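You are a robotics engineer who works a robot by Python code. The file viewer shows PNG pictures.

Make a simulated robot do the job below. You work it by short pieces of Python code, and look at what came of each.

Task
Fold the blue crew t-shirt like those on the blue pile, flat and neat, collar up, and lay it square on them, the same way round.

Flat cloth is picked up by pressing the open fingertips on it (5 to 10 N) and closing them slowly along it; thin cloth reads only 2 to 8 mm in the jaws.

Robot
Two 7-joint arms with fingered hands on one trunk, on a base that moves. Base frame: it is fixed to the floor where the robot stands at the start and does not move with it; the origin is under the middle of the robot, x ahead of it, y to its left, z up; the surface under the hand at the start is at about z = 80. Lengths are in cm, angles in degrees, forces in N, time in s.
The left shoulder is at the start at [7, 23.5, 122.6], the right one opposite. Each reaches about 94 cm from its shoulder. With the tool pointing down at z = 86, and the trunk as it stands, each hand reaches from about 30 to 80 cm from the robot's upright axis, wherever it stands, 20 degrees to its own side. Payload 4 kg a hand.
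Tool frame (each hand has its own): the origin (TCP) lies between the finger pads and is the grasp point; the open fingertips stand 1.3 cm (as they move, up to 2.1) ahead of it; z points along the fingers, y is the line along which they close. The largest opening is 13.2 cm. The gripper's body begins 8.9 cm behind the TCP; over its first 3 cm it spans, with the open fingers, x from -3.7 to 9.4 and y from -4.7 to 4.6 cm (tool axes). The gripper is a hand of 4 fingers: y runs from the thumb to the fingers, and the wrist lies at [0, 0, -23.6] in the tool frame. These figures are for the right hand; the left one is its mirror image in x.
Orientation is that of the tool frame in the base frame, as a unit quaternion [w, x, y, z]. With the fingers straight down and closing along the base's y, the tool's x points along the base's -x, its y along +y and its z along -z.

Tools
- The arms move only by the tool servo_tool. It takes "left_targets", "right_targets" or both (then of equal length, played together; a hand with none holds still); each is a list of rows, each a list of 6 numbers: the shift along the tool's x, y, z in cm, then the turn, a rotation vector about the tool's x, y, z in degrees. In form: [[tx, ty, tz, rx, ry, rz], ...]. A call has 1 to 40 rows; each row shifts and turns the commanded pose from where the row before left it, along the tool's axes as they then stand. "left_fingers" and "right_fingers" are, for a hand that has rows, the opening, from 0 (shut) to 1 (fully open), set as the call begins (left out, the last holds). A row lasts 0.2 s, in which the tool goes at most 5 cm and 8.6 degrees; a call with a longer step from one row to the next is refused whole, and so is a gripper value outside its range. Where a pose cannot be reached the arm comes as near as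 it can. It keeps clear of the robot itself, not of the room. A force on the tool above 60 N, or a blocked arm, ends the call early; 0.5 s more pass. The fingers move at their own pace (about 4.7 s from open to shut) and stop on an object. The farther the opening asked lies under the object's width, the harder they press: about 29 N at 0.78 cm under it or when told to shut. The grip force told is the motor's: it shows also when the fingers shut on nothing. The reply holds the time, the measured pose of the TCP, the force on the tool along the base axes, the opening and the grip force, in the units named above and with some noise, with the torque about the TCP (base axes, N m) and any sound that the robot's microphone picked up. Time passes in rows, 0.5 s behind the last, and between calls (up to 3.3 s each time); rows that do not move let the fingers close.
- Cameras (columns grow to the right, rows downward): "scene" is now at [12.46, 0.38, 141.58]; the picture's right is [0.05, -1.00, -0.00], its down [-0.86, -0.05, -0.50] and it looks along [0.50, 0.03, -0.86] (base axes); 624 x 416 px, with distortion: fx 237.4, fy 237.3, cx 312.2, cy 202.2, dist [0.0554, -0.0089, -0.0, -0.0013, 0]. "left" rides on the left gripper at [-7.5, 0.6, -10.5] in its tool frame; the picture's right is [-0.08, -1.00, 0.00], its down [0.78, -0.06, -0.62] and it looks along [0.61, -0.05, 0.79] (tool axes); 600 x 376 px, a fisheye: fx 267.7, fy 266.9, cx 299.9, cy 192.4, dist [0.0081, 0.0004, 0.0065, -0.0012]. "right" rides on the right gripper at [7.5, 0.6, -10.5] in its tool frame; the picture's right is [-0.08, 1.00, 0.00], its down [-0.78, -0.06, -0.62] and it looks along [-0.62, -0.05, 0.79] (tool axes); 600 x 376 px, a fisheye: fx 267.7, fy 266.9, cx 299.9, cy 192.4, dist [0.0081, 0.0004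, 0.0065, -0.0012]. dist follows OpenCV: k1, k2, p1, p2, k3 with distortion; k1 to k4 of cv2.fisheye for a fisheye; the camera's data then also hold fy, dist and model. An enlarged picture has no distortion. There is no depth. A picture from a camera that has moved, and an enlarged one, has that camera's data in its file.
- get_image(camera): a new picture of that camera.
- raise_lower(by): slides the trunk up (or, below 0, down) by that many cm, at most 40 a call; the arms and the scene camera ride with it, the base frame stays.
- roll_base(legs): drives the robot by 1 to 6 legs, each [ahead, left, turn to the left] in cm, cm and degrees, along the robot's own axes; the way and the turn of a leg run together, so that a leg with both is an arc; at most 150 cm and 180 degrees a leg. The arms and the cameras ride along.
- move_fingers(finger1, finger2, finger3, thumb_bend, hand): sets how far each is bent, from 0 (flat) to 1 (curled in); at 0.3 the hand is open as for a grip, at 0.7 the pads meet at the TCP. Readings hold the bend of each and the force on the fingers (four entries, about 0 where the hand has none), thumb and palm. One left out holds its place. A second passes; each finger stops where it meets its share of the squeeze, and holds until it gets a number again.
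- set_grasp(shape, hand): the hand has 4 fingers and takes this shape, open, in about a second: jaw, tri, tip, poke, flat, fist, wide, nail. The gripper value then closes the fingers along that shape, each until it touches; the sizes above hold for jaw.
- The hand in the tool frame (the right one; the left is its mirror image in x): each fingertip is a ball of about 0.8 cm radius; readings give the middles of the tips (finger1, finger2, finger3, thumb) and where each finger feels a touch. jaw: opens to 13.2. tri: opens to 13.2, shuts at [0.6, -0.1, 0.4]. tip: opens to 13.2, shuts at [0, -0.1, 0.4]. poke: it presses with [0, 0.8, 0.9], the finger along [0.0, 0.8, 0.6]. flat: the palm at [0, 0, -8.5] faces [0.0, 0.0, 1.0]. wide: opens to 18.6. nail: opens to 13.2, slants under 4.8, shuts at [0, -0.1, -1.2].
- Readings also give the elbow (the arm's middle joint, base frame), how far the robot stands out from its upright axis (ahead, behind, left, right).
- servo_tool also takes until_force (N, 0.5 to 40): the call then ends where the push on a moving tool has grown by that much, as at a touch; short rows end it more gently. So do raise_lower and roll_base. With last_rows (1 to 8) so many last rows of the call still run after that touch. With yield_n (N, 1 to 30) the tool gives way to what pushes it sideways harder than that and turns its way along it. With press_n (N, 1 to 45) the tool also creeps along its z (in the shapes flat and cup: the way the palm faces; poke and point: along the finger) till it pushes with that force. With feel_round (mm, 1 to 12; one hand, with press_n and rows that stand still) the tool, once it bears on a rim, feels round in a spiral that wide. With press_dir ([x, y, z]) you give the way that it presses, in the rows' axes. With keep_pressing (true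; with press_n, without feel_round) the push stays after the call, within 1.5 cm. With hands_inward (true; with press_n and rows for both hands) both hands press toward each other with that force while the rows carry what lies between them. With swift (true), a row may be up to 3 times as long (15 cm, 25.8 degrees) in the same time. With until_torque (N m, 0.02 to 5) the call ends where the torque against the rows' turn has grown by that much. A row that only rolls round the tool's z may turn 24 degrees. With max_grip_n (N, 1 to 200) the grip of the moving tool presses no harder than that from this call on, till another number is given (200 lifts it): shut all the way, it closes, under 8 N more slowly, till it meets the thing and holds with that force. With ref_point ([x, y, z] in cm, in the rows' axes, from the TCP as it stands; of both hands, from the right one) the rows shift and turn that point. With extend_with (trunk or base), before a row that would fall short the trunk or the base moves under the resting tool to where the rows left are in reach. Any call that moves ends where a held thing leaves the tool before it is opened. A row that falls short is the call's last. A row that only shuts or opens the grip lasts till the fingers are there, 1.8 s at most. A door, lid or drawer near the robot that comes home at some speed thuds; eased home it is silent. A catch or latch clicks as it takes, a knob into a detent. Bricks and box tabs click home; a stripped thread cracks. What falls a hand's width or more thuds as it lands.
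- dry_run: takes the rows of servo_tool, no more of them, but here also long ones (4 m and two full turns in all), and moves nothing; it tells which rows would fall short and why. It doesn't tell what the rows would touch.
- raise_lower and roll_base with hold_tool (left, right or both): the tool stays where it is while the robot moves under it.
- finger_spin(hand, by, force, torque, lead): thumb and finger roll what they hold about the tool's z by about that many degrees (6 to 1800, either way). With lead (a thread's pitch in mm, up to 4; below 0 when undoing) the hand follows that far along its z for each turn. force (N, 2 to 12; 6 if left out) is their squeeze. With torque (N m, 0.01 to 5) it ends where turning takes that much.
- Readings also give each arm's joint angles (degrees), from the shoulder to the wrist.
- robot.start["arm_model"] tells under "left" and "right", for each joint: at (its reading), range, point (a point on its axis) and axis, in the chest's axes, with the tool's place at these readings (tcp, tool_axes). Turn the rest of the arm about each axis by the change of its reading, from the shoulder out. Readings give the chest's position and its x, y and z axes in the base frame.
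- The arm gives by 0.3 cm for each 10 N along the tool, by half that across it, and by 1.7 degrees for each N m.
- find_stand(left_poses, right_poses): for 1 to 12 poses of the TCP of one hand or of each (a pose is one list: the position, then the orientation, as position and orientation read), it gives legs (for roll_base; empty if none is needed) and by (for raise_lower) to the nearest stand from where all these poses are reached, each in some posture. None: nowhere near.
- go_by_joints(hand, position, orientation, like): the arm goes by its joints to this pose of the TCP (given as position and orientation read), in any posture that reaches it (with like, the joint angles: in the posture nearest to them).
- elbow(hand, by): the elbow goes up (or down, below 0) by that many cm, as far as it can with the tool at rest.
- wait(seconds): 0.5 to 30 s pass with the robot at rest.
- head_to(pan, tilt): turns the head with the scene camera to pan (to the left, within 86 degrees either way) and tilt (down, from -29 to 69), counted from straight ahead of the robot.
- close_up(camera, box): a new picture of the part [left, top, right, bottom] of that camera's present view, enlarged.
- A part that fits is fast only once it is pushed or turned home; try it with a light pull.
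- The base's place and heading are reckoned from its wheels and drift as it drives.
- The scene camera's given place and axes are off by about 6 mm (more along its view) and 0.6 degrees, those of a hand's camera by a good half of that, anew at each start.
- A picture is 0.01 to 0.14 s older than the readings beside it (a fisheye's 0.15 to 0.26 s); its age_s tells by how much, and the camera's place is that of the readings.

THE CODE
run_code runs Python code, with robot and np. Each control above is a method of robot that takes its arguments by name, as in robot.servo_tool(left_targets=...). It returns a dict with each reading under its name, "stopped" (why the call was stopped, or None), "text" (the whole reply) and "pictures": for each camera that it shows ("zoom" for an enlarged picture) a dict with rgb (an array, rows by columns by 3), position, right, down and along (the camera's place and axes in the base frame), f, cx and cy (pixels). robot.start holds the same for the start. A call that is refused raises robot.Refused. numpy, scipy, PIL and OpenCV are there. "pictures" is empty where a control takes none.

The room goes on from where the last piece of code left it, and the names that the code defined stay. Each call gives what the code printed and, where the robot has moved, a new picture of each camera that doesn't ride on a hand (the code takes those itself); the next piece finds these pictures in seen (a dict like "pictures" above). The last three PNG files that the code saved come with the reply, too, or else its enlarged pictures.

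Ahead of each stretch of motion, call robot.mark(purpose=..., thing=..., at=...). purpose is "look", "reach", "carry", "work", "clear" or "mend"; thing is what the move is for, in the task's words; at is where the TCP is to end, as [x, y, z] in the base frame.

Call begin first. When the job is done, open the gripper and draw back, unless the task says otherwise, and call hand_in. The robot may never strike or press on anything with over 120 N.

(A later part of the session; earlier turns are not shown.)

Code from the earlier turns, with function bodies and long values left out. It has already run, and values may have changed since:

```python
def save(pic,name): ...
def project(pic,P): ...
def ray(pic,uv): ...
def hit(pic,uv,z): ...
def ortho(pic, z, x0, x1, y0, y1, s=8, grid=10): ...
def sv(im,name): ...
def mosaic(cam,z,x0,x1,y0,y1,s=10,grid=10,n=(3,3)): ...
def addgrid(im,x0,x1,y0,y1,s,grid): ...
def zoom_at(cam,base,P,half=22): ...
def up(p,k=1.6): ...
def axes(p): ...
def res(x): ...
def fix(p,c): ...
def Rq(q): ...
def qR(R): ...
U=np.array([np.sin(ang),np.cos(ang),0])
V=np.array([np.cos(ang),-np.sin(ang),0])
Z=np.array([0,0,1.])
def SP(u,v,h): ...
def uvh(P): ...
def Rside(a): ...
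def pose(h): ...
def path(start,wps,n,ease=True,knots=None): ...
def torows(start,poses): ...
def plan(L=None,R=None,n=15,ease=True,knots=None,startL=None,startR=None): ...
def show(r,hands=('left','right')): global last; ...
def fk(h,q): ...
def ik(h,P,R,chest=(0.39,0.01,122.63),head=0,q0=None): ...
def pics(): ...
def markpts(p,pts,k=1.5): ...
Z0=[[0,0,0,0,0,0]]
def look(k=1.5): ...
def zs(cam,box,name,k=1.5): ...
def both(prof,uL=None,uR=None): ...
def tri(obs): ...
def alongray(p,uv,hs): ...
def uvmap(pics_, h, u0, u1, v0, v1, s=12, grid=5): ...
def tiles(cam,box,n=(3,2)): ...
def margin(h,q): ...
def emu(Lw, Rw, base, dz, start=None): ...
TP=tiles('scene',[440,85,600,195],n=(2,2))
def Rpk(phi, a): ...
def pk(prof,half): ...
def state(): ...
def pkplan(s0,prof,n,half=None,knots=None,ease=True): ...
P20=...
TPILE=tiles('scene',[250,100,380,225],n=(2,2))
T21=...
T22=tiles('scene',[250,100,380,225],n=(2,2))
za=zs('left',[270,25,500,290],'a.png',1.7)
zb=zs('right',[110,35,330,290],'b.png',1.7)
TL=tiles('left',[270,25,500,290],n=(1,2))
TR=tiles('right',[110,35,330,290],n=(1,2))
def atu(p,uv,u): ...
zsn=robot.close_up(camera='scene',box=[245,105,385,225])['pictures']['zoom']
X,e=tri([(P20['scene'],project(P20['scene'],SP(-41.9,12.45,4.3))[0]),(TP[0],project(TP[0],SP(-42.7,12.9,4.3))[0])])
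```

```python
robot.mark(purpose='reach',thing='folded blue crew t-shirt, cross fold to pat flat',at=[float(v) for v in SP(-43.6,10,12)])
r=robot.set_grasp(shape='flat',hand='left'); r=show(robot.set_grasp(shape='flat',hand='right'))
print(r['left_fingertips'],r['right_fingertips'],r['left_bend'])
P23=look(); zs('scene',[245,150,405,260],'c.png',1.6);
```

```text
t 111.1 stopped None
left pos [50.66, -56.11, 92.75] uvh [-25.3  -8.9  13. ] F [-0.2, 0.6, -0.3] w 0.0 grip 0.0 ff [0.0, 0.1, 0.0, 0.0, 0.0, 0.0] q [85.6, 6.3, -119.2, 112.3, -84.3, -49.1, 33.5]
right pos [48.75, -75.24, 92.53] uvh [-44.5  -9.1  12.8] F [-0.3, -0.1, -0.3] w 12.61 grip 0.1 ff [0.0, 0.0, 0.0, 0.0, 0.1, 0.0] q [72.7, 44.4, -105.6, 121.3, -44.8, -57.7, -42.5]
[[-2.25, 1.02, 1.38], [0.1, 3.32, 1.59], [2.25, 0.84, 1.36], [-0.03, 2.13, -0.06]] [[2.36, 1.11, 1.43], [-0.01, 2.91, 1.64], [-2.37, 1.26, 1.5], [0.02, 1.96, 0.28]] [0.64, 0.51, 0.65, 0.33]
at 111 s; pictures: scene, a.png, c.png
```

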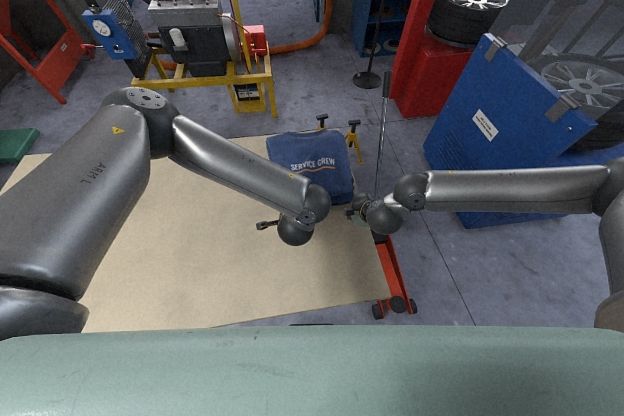

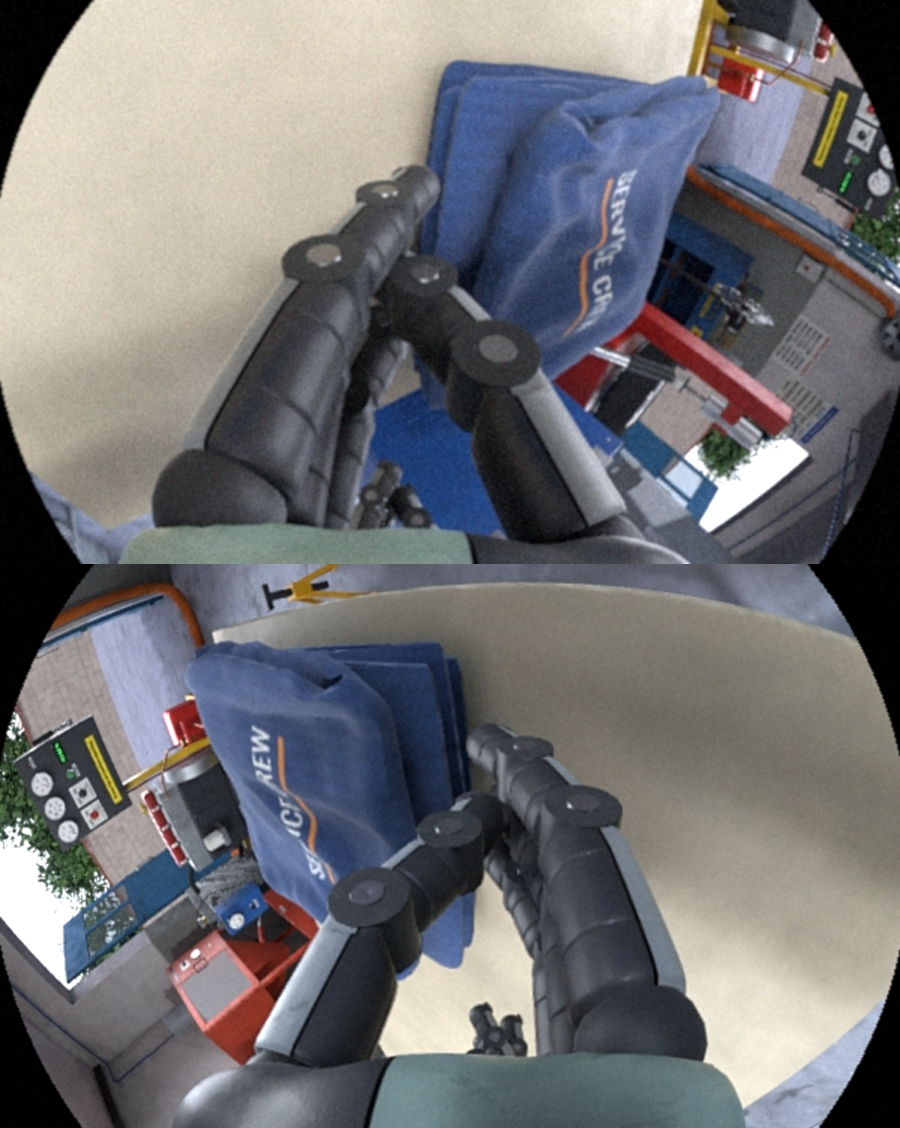

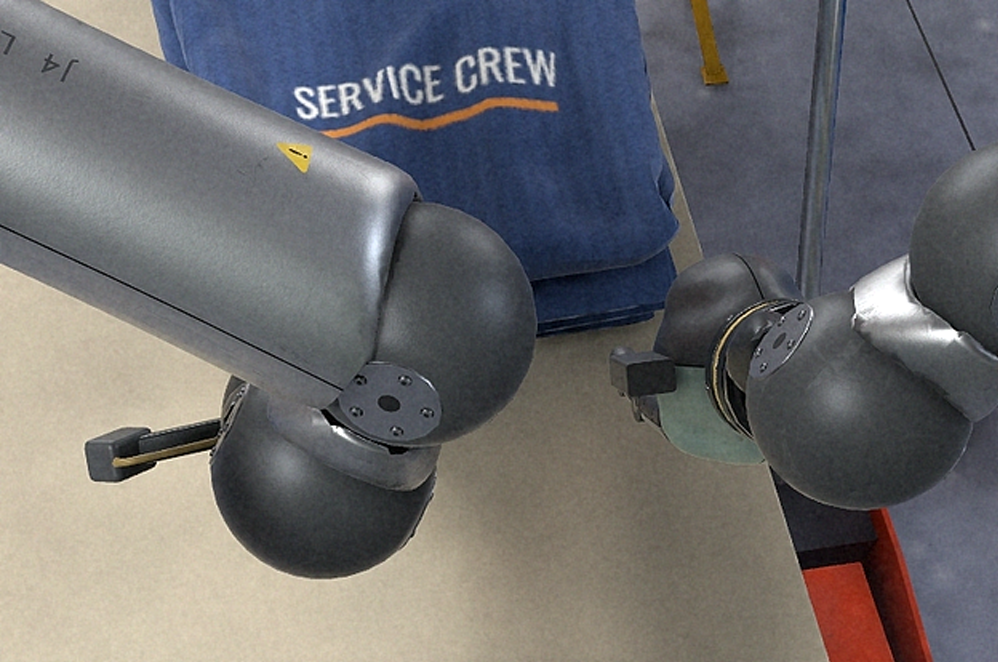

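```python
AP=83
c,phi,half=state()
kw=pkplan((*c,phi,38),[(-34.8,-3,17.5,0,60),(-34.8,7.5,17,0,AP-3),(-34.8,8.8,13.2,0,AP)],16,half=8.6)
d=robot.dry_run(**kw); print(d['text'][:200])
PD=[0,float(np.sin(np.radians(AP))),float(np.cos(np.radians(AP)))]
if 'short' not in d['text']:
    r=show(robot.servo_tool(**kw))
    robot.mark(purpose='work',thing='folded blue crew t-shirt, pat the cross fold flat',at=[float(v) for v in SP(-43.4,8.8,10.5)])
    r=show(robot.servo_tool(left_targets=Z0*14,right_targets=Z0*14,press_n=8,press_dir=PD))
    P24=look(); zs('scene',[245,105,385,225],'c.png',1.8)
```

```text
left hand would fall short: row 8, 9, 11, 13 (row 8: joint 3, 5 at its end (1 is at the shoulder); short by 1.9 cm and 5.0 degrees; another posture of the arm reaches the last pose; with extend_with t
at 111 s; pictures: scene
```

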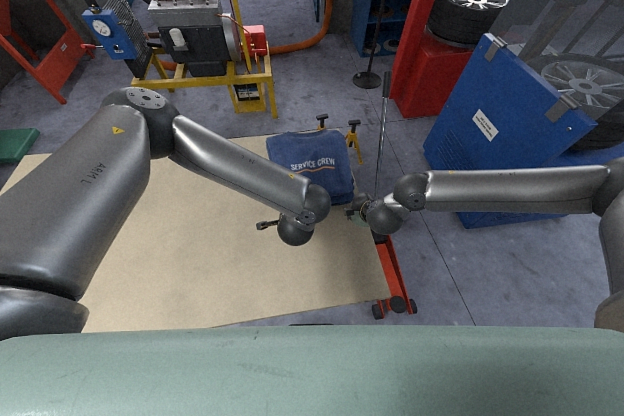

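```python
def patplan(yl,yr,n=16):
    eL=np.array([np.sin(np.radians(yl)),np.cos(np.radians(yl))]); eR=np.array([np.sin(np.radians(yr)),np.cos(np.radians(yr))])
    tl=np.array([-26,3.5])+5*eL; tr=np.array([-43.5,3])+5*eR
    L=[(SP(-26,-3,17.5),Rpk(yl*.7,56)),(SP(tl[0],tl[1]-1,17),Rpk(yl,AP-4)),(SP(tl[0],tl[1],13.2),Rpk(yl,AP))]
    R=[(SP(-43.8,-3,17.5),Rpk(yr*.7,56)),(SP(tr[0],tr[1]-1,17),Rpk(yr,AP-4)),(SP(tr[0],tr[1],13.2),Rpk(yr,AP))]
    return plan(L=L,R=R,n=n),L,R
for yl,yr in ((-20,10),(-30,15),(-40,20),(-50,30)):
    kw,L,R_=patplan(yl,yr)
    d=robot.dry_run(left_targets=kw['left_targets']+[[0,3.5,0.4,0,0,0]],right_targets=kw['right_targets']+[[0,3.5,0.4,0,0,0]])
    print(yl,yr,d['text'].split('left fingertips')[0][:250])
```

```text
-20 10 left hand would fall short: row 10 (row 10: joint 3 at its end (1 is at the shoulder); short by 1.9 cm and 4.0 degrees; another posture of the arm reaches the last pose; with extend_with the robot looks for a place from which the rows are in reach)

-30 15 every row is in reach

-40 20 every row is in reach

-50 30 every row is in reach
at 111 s; pictures: scene
```

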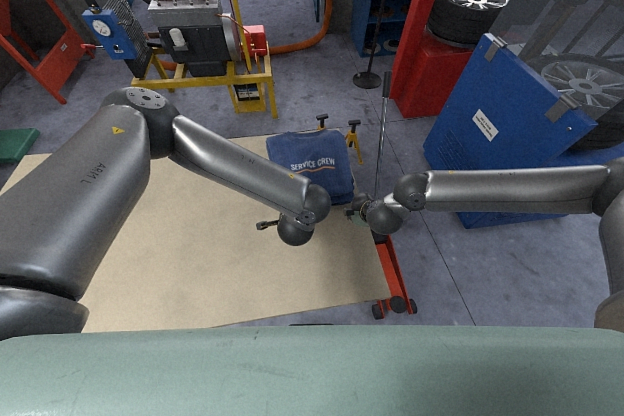

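```python
kw,L,R_=patplan(-40,22,n=17)
d=robot.dry_run(**kw); print(d['text'][:100])
if 'short' not in d['text']:
    r=show(robot.servo_tool(**kw))
    robot.mark(purpose='work',thing='folded blue crew t-shirt, pat the cross fold flat',at=[float(v) for v in SP(-41.6,7.6,10.5)])
    r=show(robot.servo_tool(left_targets=Z0*14,right_targets=Z0*14,press_n=8,press_dir=PD))
    P24=look(); zs('scene',[245,105,385,225],'c.png',1.8)
```

```text
every row is in reach
left fingertips at the last pose, as now bent (base frame): [[69.0, -60.7, 91.
t 115.2 stopped None
left pos [66.57, -61.35, 92.96] uvh [-29.1   7.4  13.3] F [-2.4, 2.0, -1.7] w 0.0 grip 0.1 ff [0.0, 0.0, 0.1, 0.0, 0.0, 0.1] q [60.1, 29.0, -125.7, 80.8, 53.4, -20.5, -107.3]
right pos [65.7, -73.68, 92.86] uvh [-41.5   7.6  13.2] F [-0.3, 0.0, -0.5] w 12.61 grip 0.1 ff [0.0, 0.1, 0.0, 0.0, 0.0, 0.0] q [58.5, 33.3, -120.7, 79.3, 49.7, -16.2, -106.5]
t 118.5 stopped None
left pos [66.43, -61.34, 90.6] uvh [-29.1   7.2  10.9] F [-3.1, 3.8, 6.1] w 0.0 grip 0.1 ff [0.0, 0.0, 0.1, 0.0, 0.0, 0.1] q [57.1, 27.0, -125.1, 75.4, 53.7, -18.7, -105.7]
right pos [65.6, -73.69, 90.16] uvh [-41.5   7.5  10.5] F [-2.0, -0.7, 5.8] w 12.61 grip 0.2 ff [0.0, 0.0, 0.1, 0.0, 0.0, 0.0] q [54.8, 30.5, -119.9, 72.4, 50.7, -13.7, -104.8]
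at 119 s; pictures: scene, a.png, c.png
```

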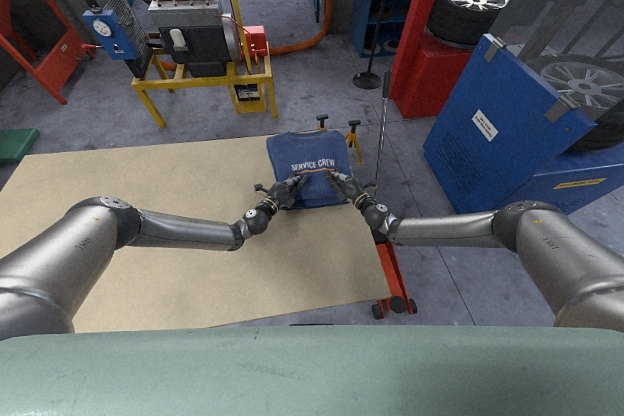

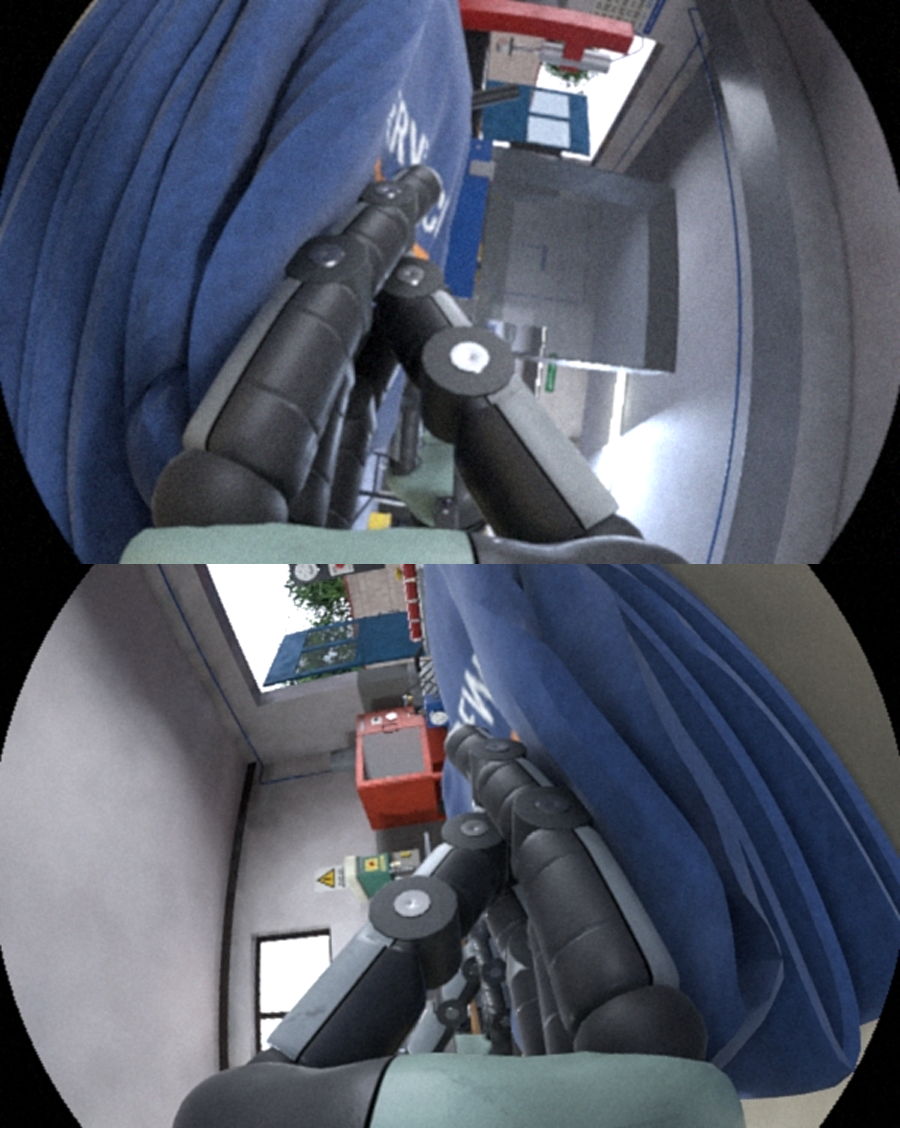

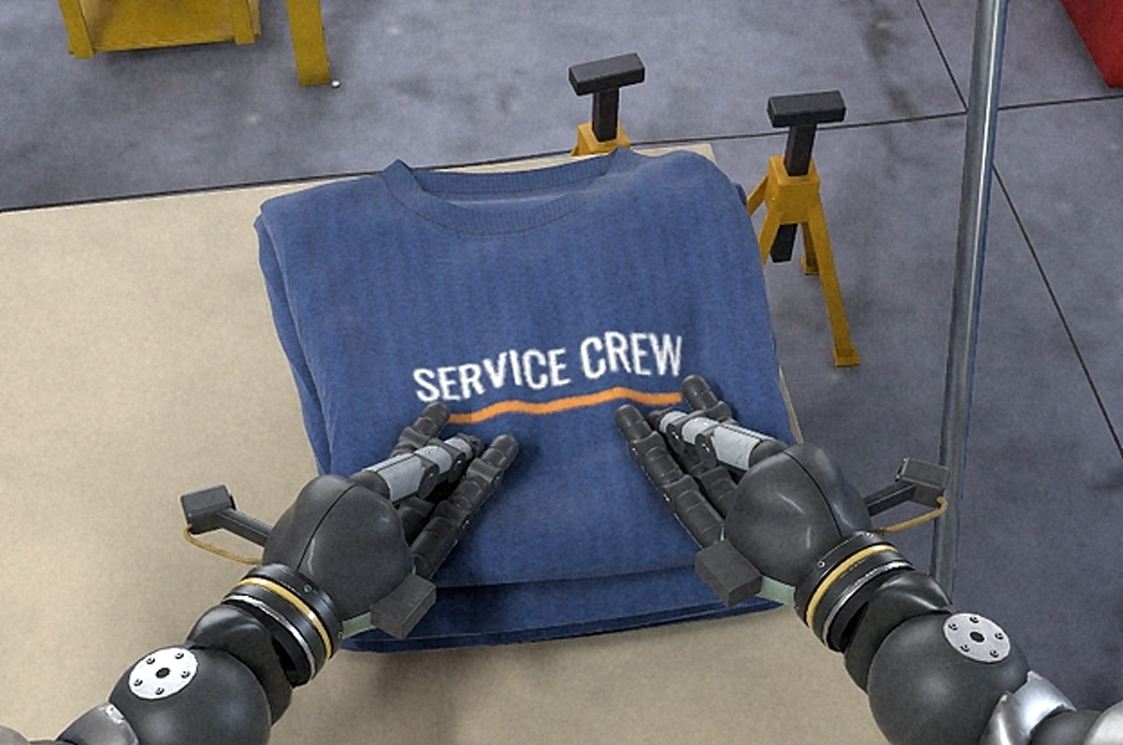

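```python
robot.mark(purpose='clear',thing='folded blue crew t-shirt on the blue pile',at=[float(v) for v in SP(-47,-3,19)])
L=[(SP(-29,7.1,15),Rpk(-40,AP)),(SP(-21.5,-2,19),Rpk(-40,AP-6))]
R_=[(SP(-41.6,7.4,15),Rpk(22,AP)),(SP(-47,-3,19),Rpk(22,AP-6))]
kw=plan(L=L,R=R_,n=10)
d=robot.dry_run(**kw); print(d['text'][:100])
if 'short' not in d['text']:
    r=show(robot.servo_tool(**kw))
P25=look(); zsn=zs('scene',[245,105,385,225],'c.png',1.8)
T25=tiles('scene',[250,100,380,225],n=(2,2))
sv(np.hstack([uvmap(TPILE,4.8,-55,-12,-6,44,s=14),uvmap(T25,7,-55,-12,-6,44,s=14)]),'b.png')
```

```text
every row is in reach
left fingertips at the last pose, as now bent (base frame): [[60.4, -52.2, 97.
t 121.3 stopped None
left pos [57.93, -53.0, 98.26] uvh [-21.6  -2.   18.6] F [-1.6, 1.8, -1.7] w 0.0 grip 0.1 ff [0.0, 0.0, 0.0, 0.1, 0.0, 0.0] q [61.1, 50.8, -123.7, 113.8, 50.9, -23.8, -125.3]
right pos [54.71, -78.29, 98.38] uvh [-47.   -2.9  18.7] F [-0.3, -0.1, -0.6] w 12.61 grip 0.0 ff [0.1, 0.0, 0.0, 0.0, 0.0, 0.0] q [63.6, 56.1, -122.9, 110.3, 45.9, -18.3, -118.2]
at 121 s; pictures: scene, a.png, c.png, b.png
```

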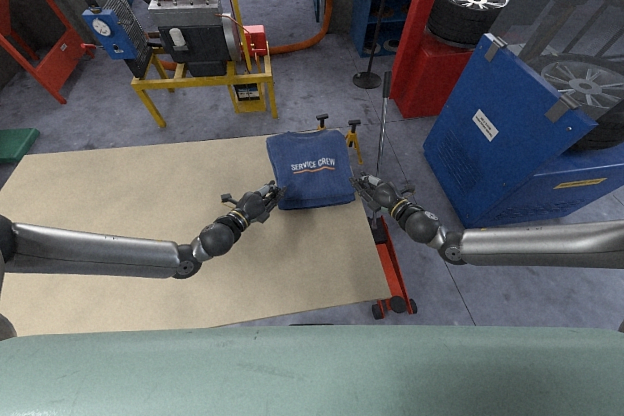

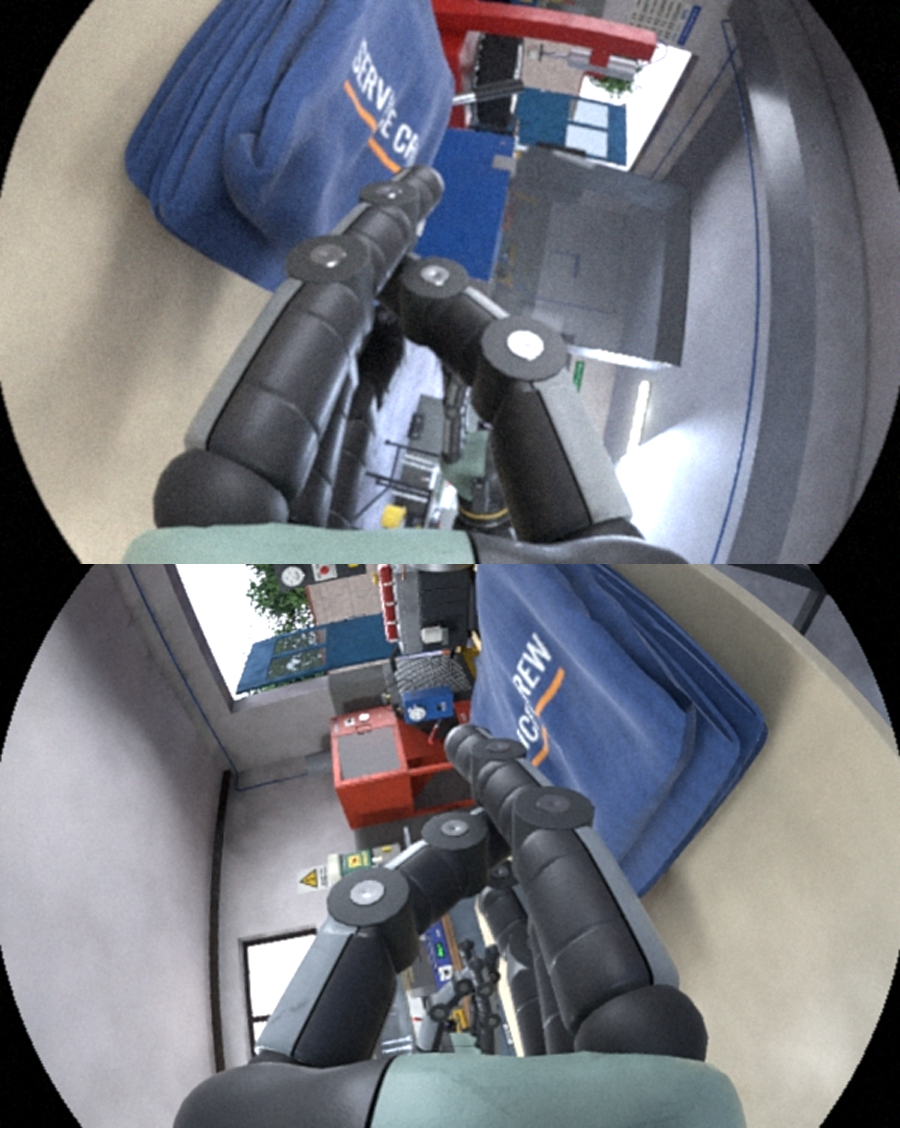

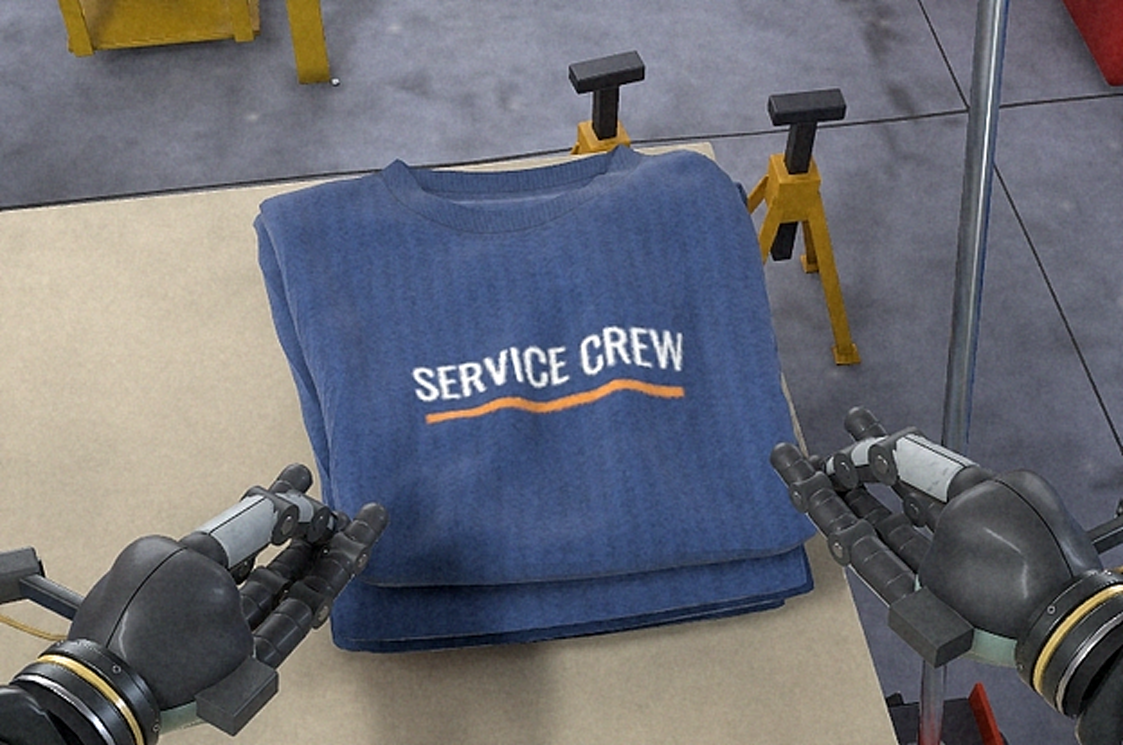

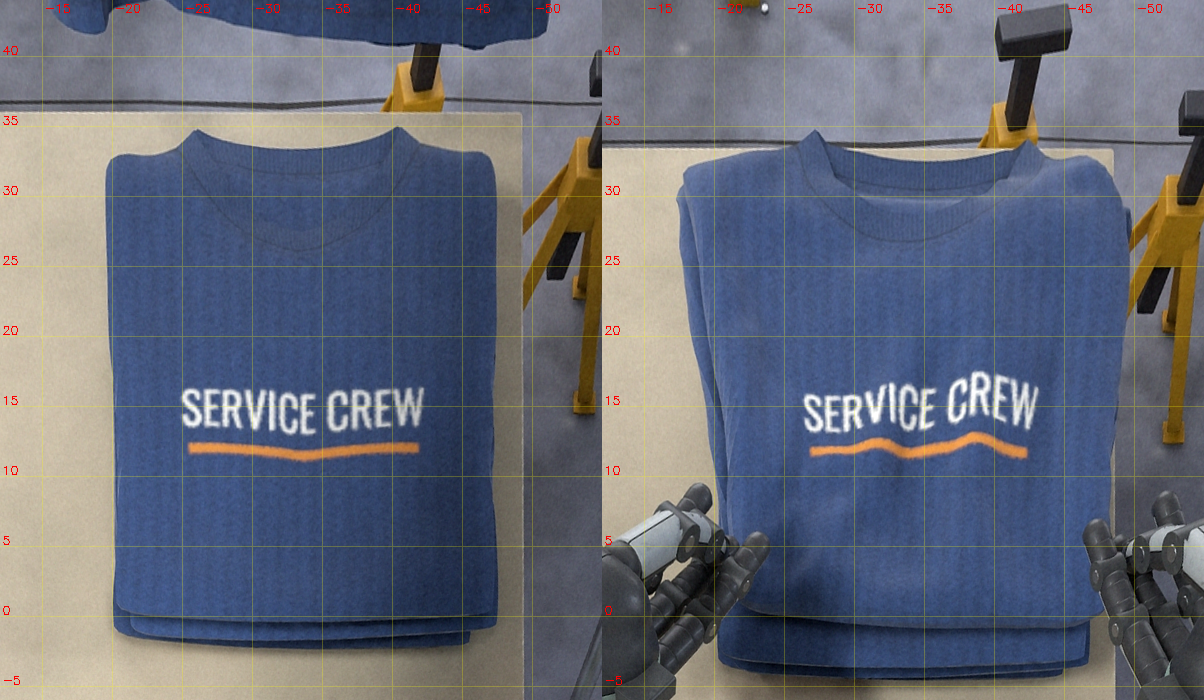

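```python
za=zs('left',[70,0,320,210],'a.png',1.7); zb=zs('right',[290,0,530,230],'b.png',1.7)
print(np.round(uvh(za['position']),1),np.round(uvh(zb['position']),1))
zc=zs('scene',[258,118,358,160],'c.png',1.8)
```

```text
[-9.2 -5.2 20.3] [-57.8  -9.8  20.3]
at 121 s; pictures: a.png, b.png, c.png
```

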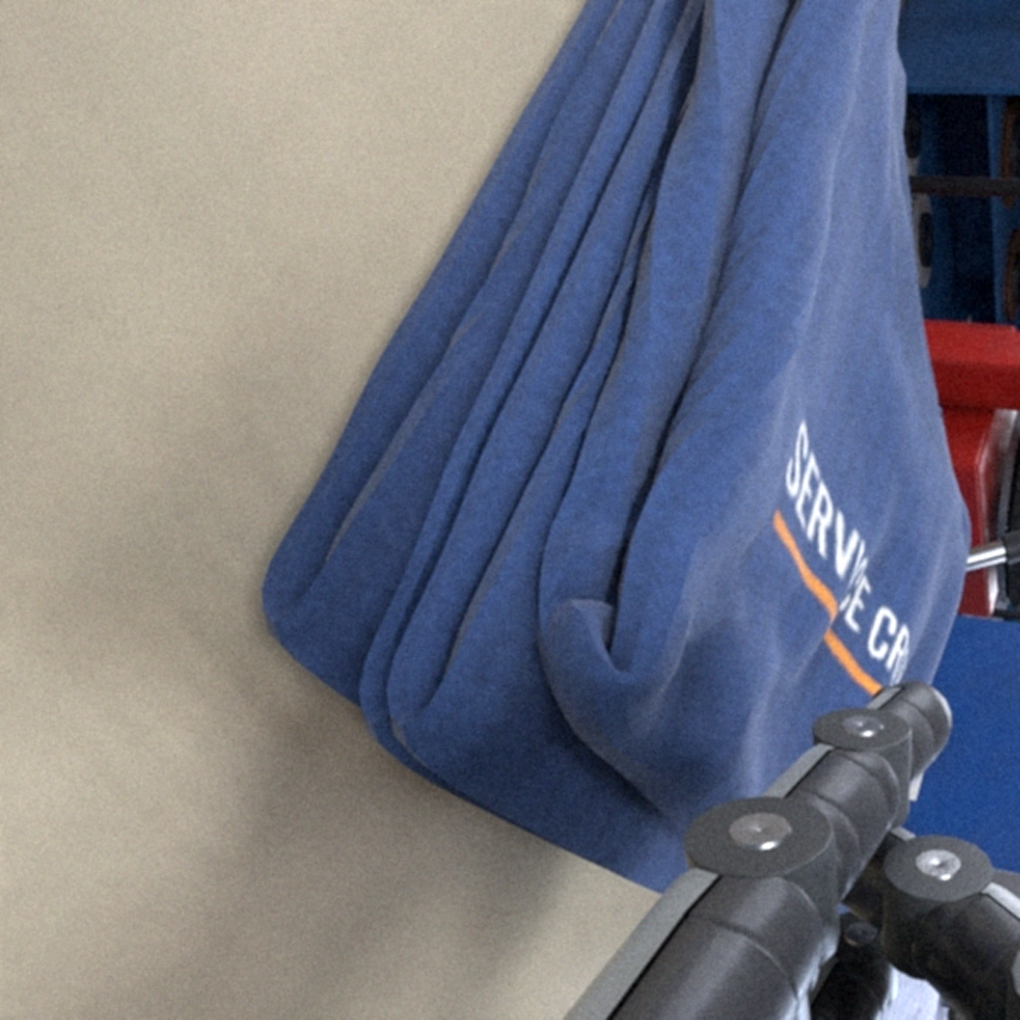

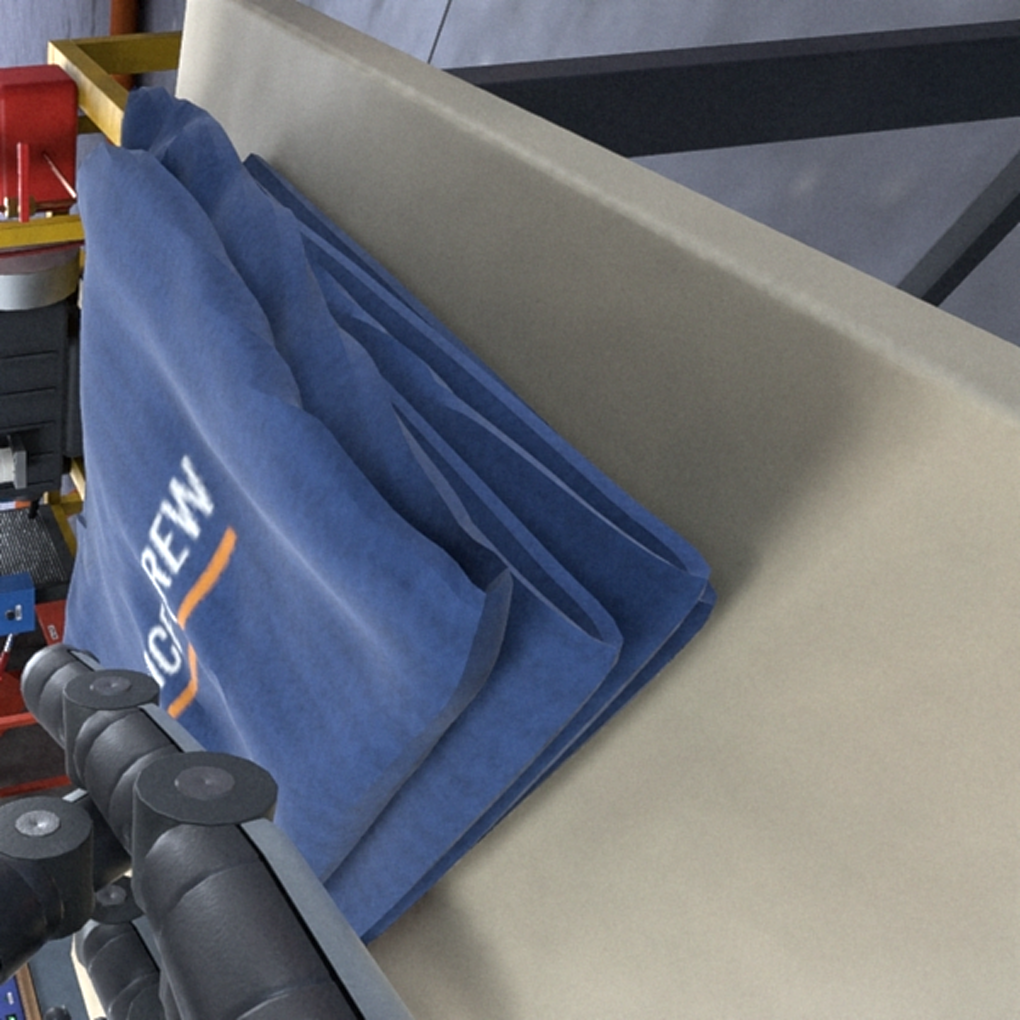

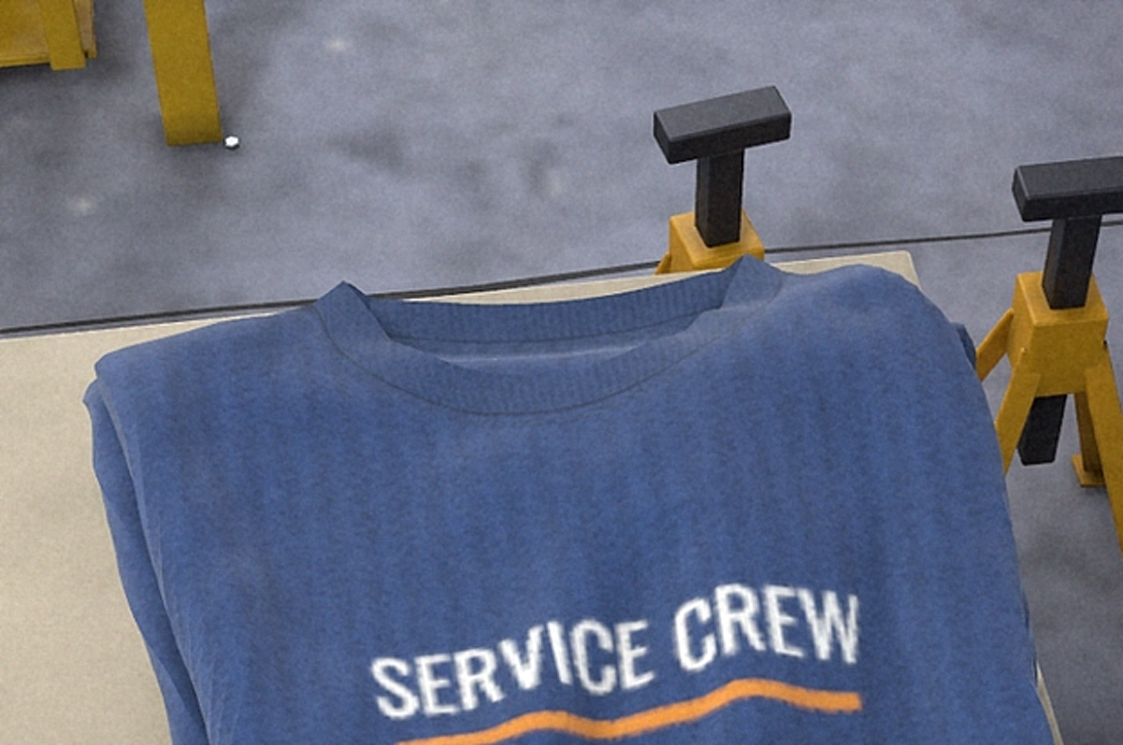

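```python
robot.mark(purpose='clear',thing='folded blue crew t-shirt on the blue pile',at=[float(v) for v in SP(-54,-12,28)])
kw=plan(L=[(SP(-11,-10,28),Rpk(-35,62))],R=[(SP(-54,-12,28),Rpk(15,62))],n=9)
d=robot.dry_run(**kw); print(d['text'][:150])
if 'short' not in d['text']:
    r=show(robot.servo_tool(**kw))
    robot.set_grasp(shape='jaw',hand='left'); r=show(robot.set_grasp(shape='jaw',hand='right'))
P26=look(); zsn=zs('scene',[245,105,385,225],'c.png',1.8)
T26=tiles('scene',[250,100,380,225],n=(2,2))
sv(np.hstack([uvmap(TPILE,4.8,-55,-12,-6,44,s=14),uvmap(T26,7,-55,-12,-6,44,s=14),uvmap(T26,4.8,-55,-12,-6,44,s=14)]),'b.png')
```

```text
left hand would fall short: row 9 (row 9: joint 3, 4 at its end (1 is at the shoulder); short by 1.1 cm and 1.0 degrees; the last pose is in reach wit
at 121 s; pictures: scene, a.png, c.png, b.png
```

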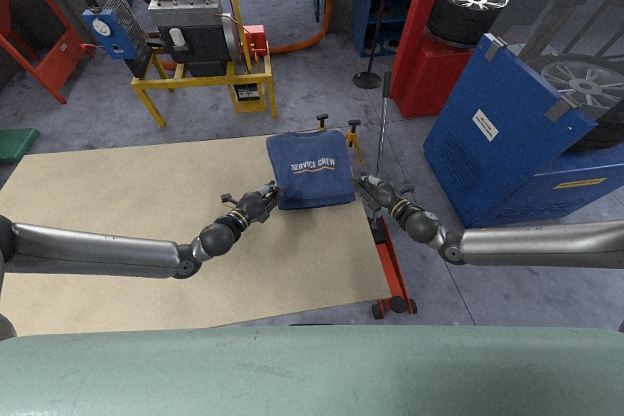

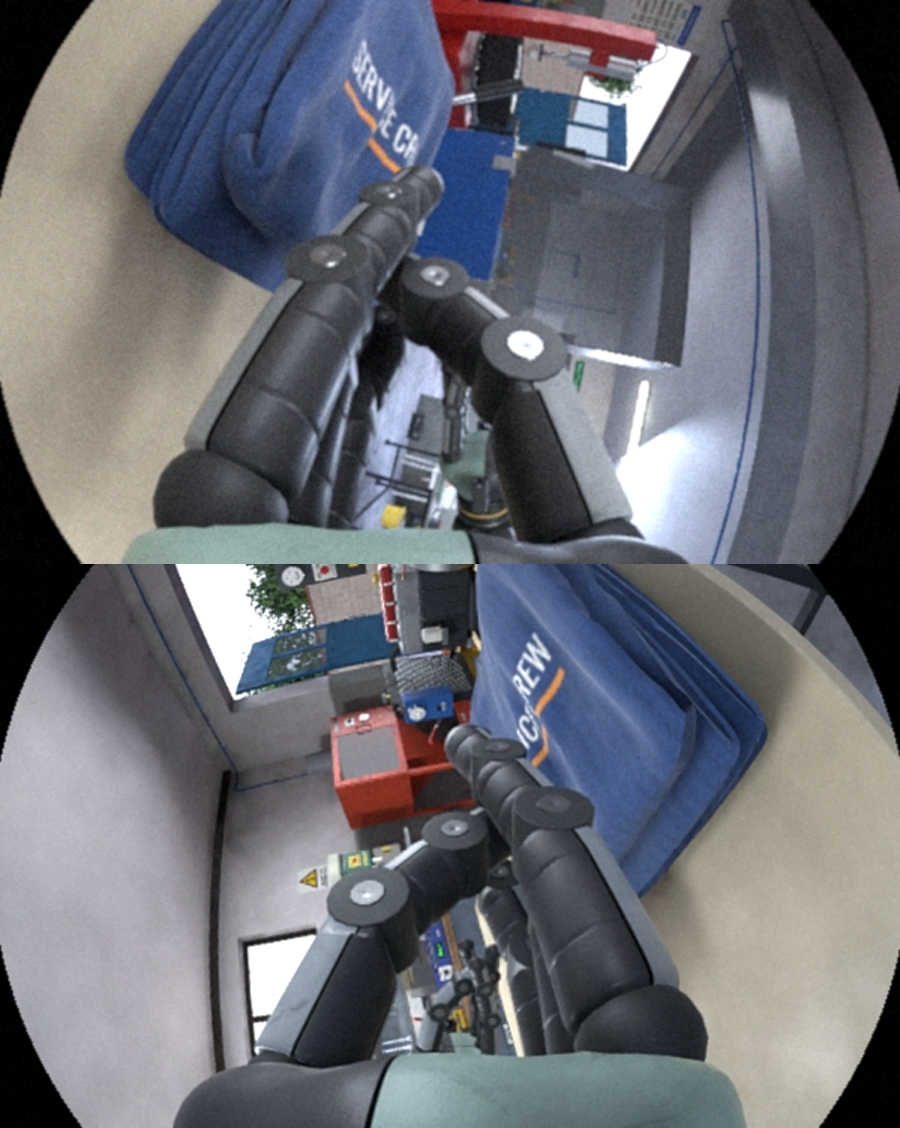

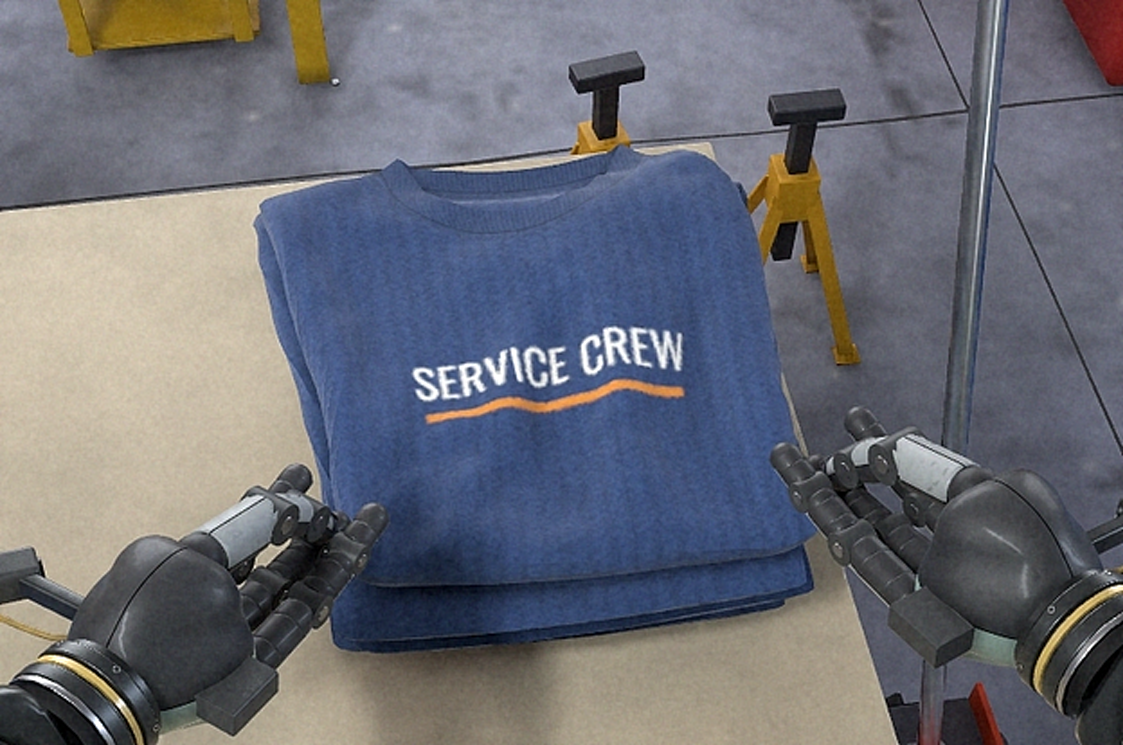

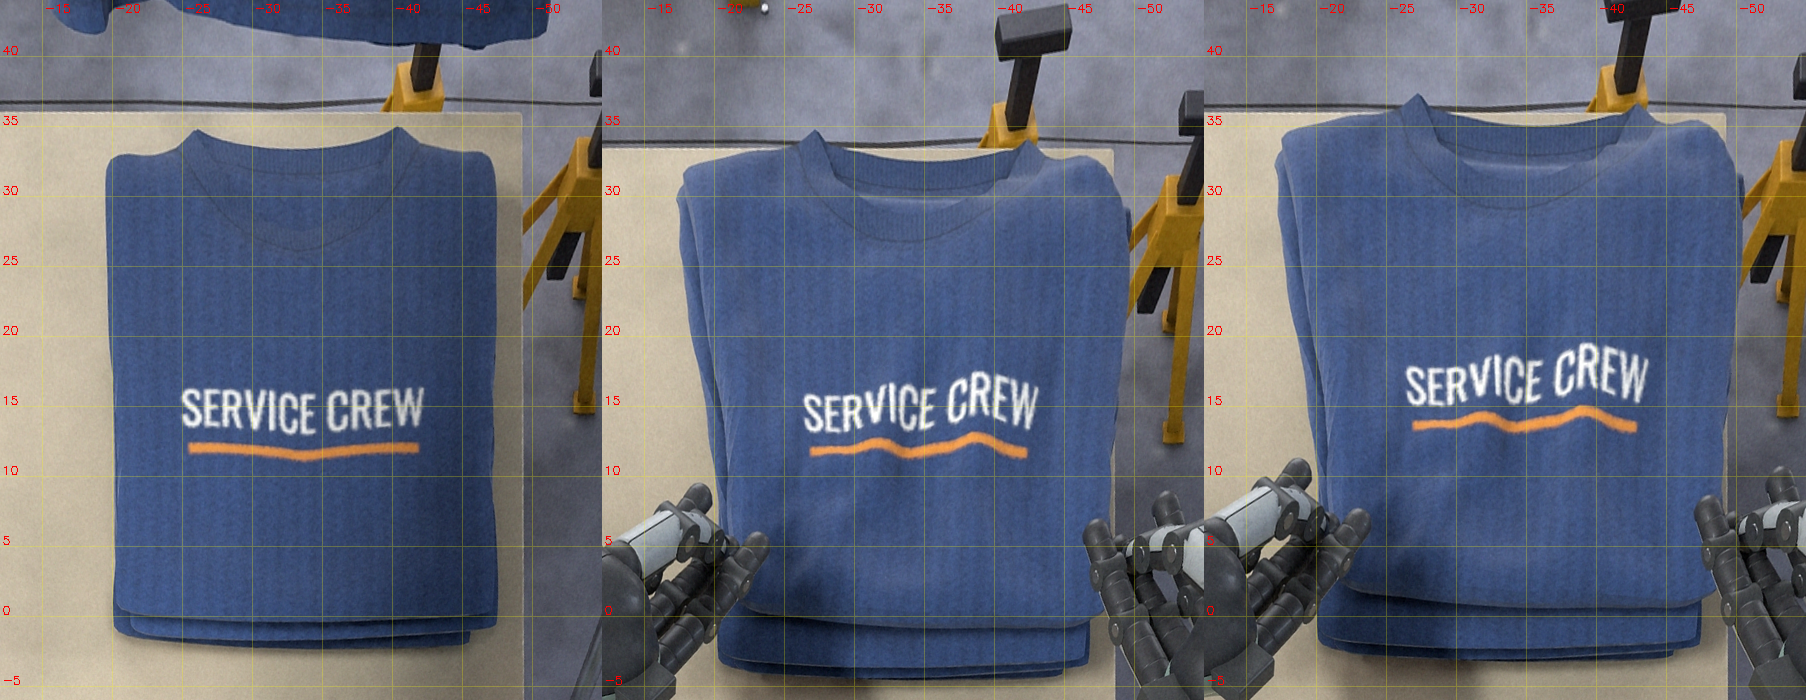

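```python
ims=[np.clip(uvmap(T_,4.8,-52,-16,-7,6,s=30,grid=1).astype(float)*1.5,0,255).astype(np.uint8) for T_ in (TPILE,T21,T22,T26)]
def plain(T_,h,u0,u1,v0,v1,s):
    im=uvmap(T_,h,u0,u1,v0,v1,s=s,grid=0); im=np.clip(im.astype(float)*1.5,0,255).astype(np.uint8); return addgrid(im,v0,v1,u0,u1,s,2)
sv(np.vstack([plain(T_,4.8,-52,-16,-5,4,30) for T_ in (TPILE,T21,T22,T26)]),'a.png')
```

```text
at 121 s; pictures: a.png
```

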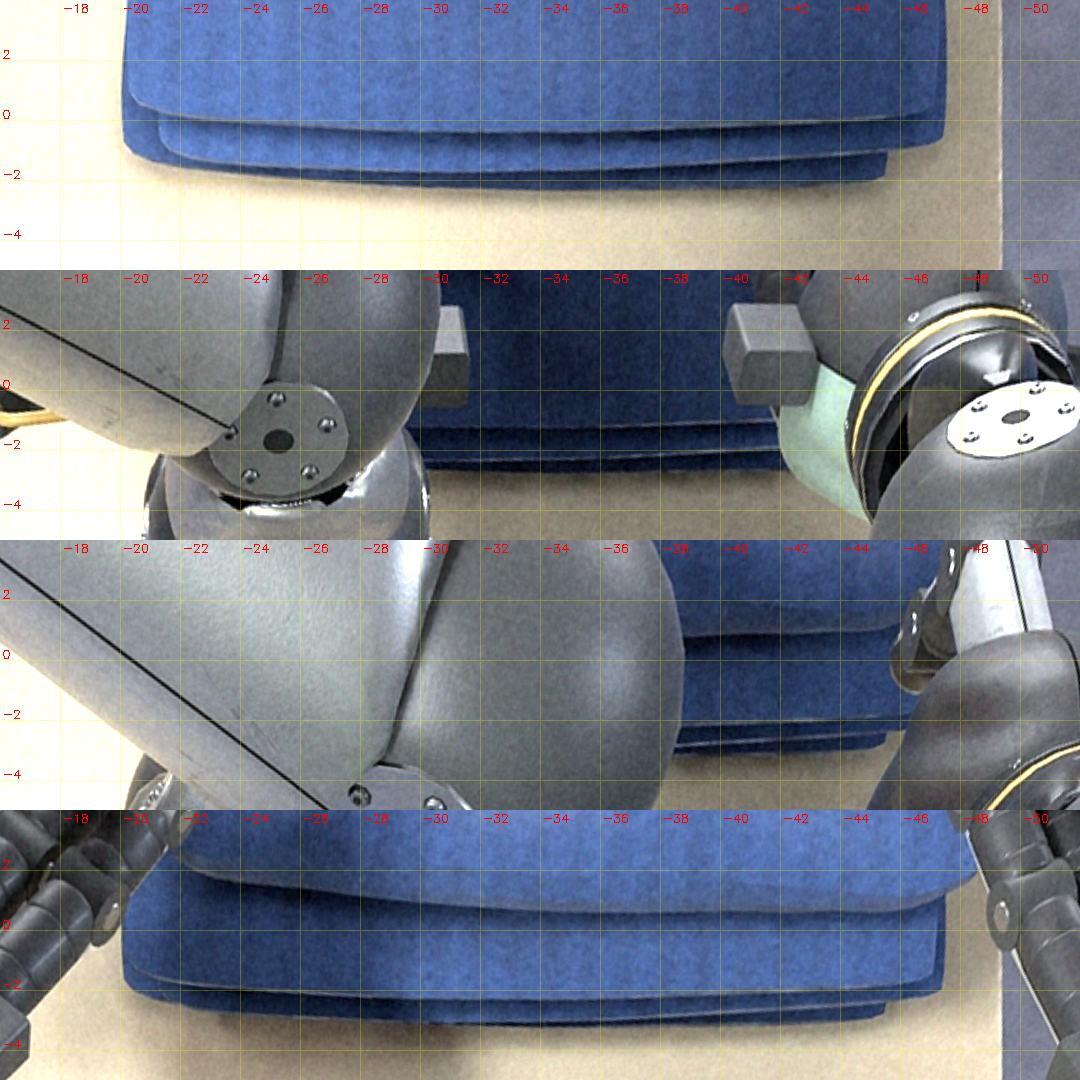

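```python
L=[(SP(-31,4,17),Rpk(-50,AP-2)),(SP(-37.4,7.6,13),Rpk(-55,AP))]
R_=[(SP(-43,-8,13),Rpk(15,63)),(SP(-35.7,-5.6,5.6),Rpk(8,55))]
kw=plan(L=L,R=R_,n=13)
d=robot.dry_run(**kw); print(d['text'])
d2=robot.dry_run(left_targets=kw['left_targets']+[[0,2.6,0.3,0,0,0],[0]*6],right_targets=kw['right_targets']+[[0]*6,[float(x) for x in Rpk(8,55).inv().apply(4.2*V)]+[0,0,0]]); print(d2['text'][:200])
```

```text
every row is in reach
left fingertips at the last pose, as now bent (base frame): [[68.6, -69.6, 91.8], [66.6, -70.8, 89.7], [64.6, -71.9, 91.8], [65.8, -69.4, 91.2]]
right fingertips at the last pose, as now bent (base frame): [[53.7, -69.1, 83.7], [52.6, -66.9, 81.9], [53.5, -64.5, 83.7], [51.7, -66.9, 83.7]]
every row is in reach
left fingertips at the last pose, as now bent (base frame): [[68.6, -69.6, 89.1], [66.6, -70.8, 87.1], [64.6, -71.9, 89.1], [65.8, -69.4, 88.6]]
right fingertips at the last pose
at 121 s; pictures: scene
```

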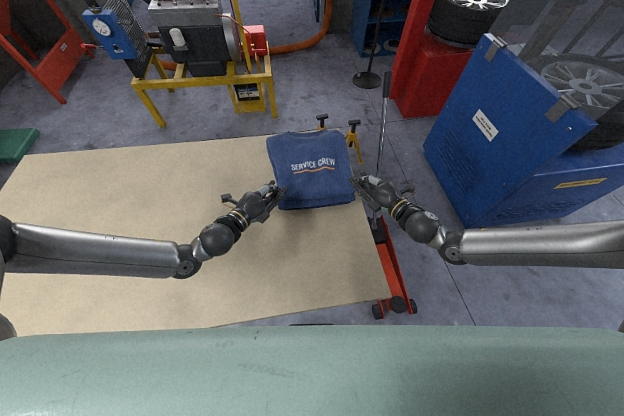

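```python
robot.mark(purpose='mend',thing='blue pile, nudge it back square under the folded t-shirt',at=[float(v) for v in SP(-35.7,-1.6,5.6)])
r=show(robot.servo_tool(**kw))
r=show(robot.servo_tool(left_targets=Z0*12,press_n=7,press_dir=PD,keep_pressing=True))
P27=look(); zs('scene',[245,125,385,245],'c.png',1.8)
print(np.round(uvh(np.array(r['right_position'])+Rq(r['right_orientation']).apply(np.array(r['right_fingertips']))),1))
```

```text
t 124.6 stopped None
left pos [65.98, -69.63, 92.8] uvh [-37.4   7.6  13.1] F [-2.1, 2.0, -2.2] w 0.0 grip 0.0 ff [0.0, 0.1, 0.0, 0.1, 0.0, 0.0] q [57.9, 23.3, -116.1, 70.1, 39.9, -2.4, -105.3]
right pos [52.95, -66.79, 85.24] uvh [-35.8  -5.7   5.5] F [-0.5, 0.0, -0.4] w 12.61 grip 0.1 ff [0.0, 0.1, 0.0, 0.0, 0.1, 0.0] q [52.1, 32.9, -115.5, 103.1, 36.3, -54.7, -112.7]
t 127.5 stopped None
left pos [66.01, -69.68, 90.63] uvh [-37.4   7.6  10.9] F [-3.3, 3.3, 3.9] w 0.0 grip 0.2 ff [0.0, 0.1, 0.1, 0.0, 0.1, 0.1] q [55.1, 21.0, -115.5, 64.5, 40.6, -0.2, -104.5]
right pos [52.94, -66.76, 85.29] uvh [-35.7  -5.7   5.6] F [-0.6, -0.1, 0.2] w 12.61 grip 0.1 ff [0.1, 0.0, 0.0, 0.0, 0.1, 0.0] q [52.1, 32.9, -115.4, 103.0, 36.1, -54.7, -112.6]
[[-37.9  -4.7   4. ]
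 [-35.8  -6.3   2.2]
 [-33.4  -5.4   4. ]
 [-36.   -7.4   4. ]]
at 127 s; pictures: scene, a.png, c.png
```

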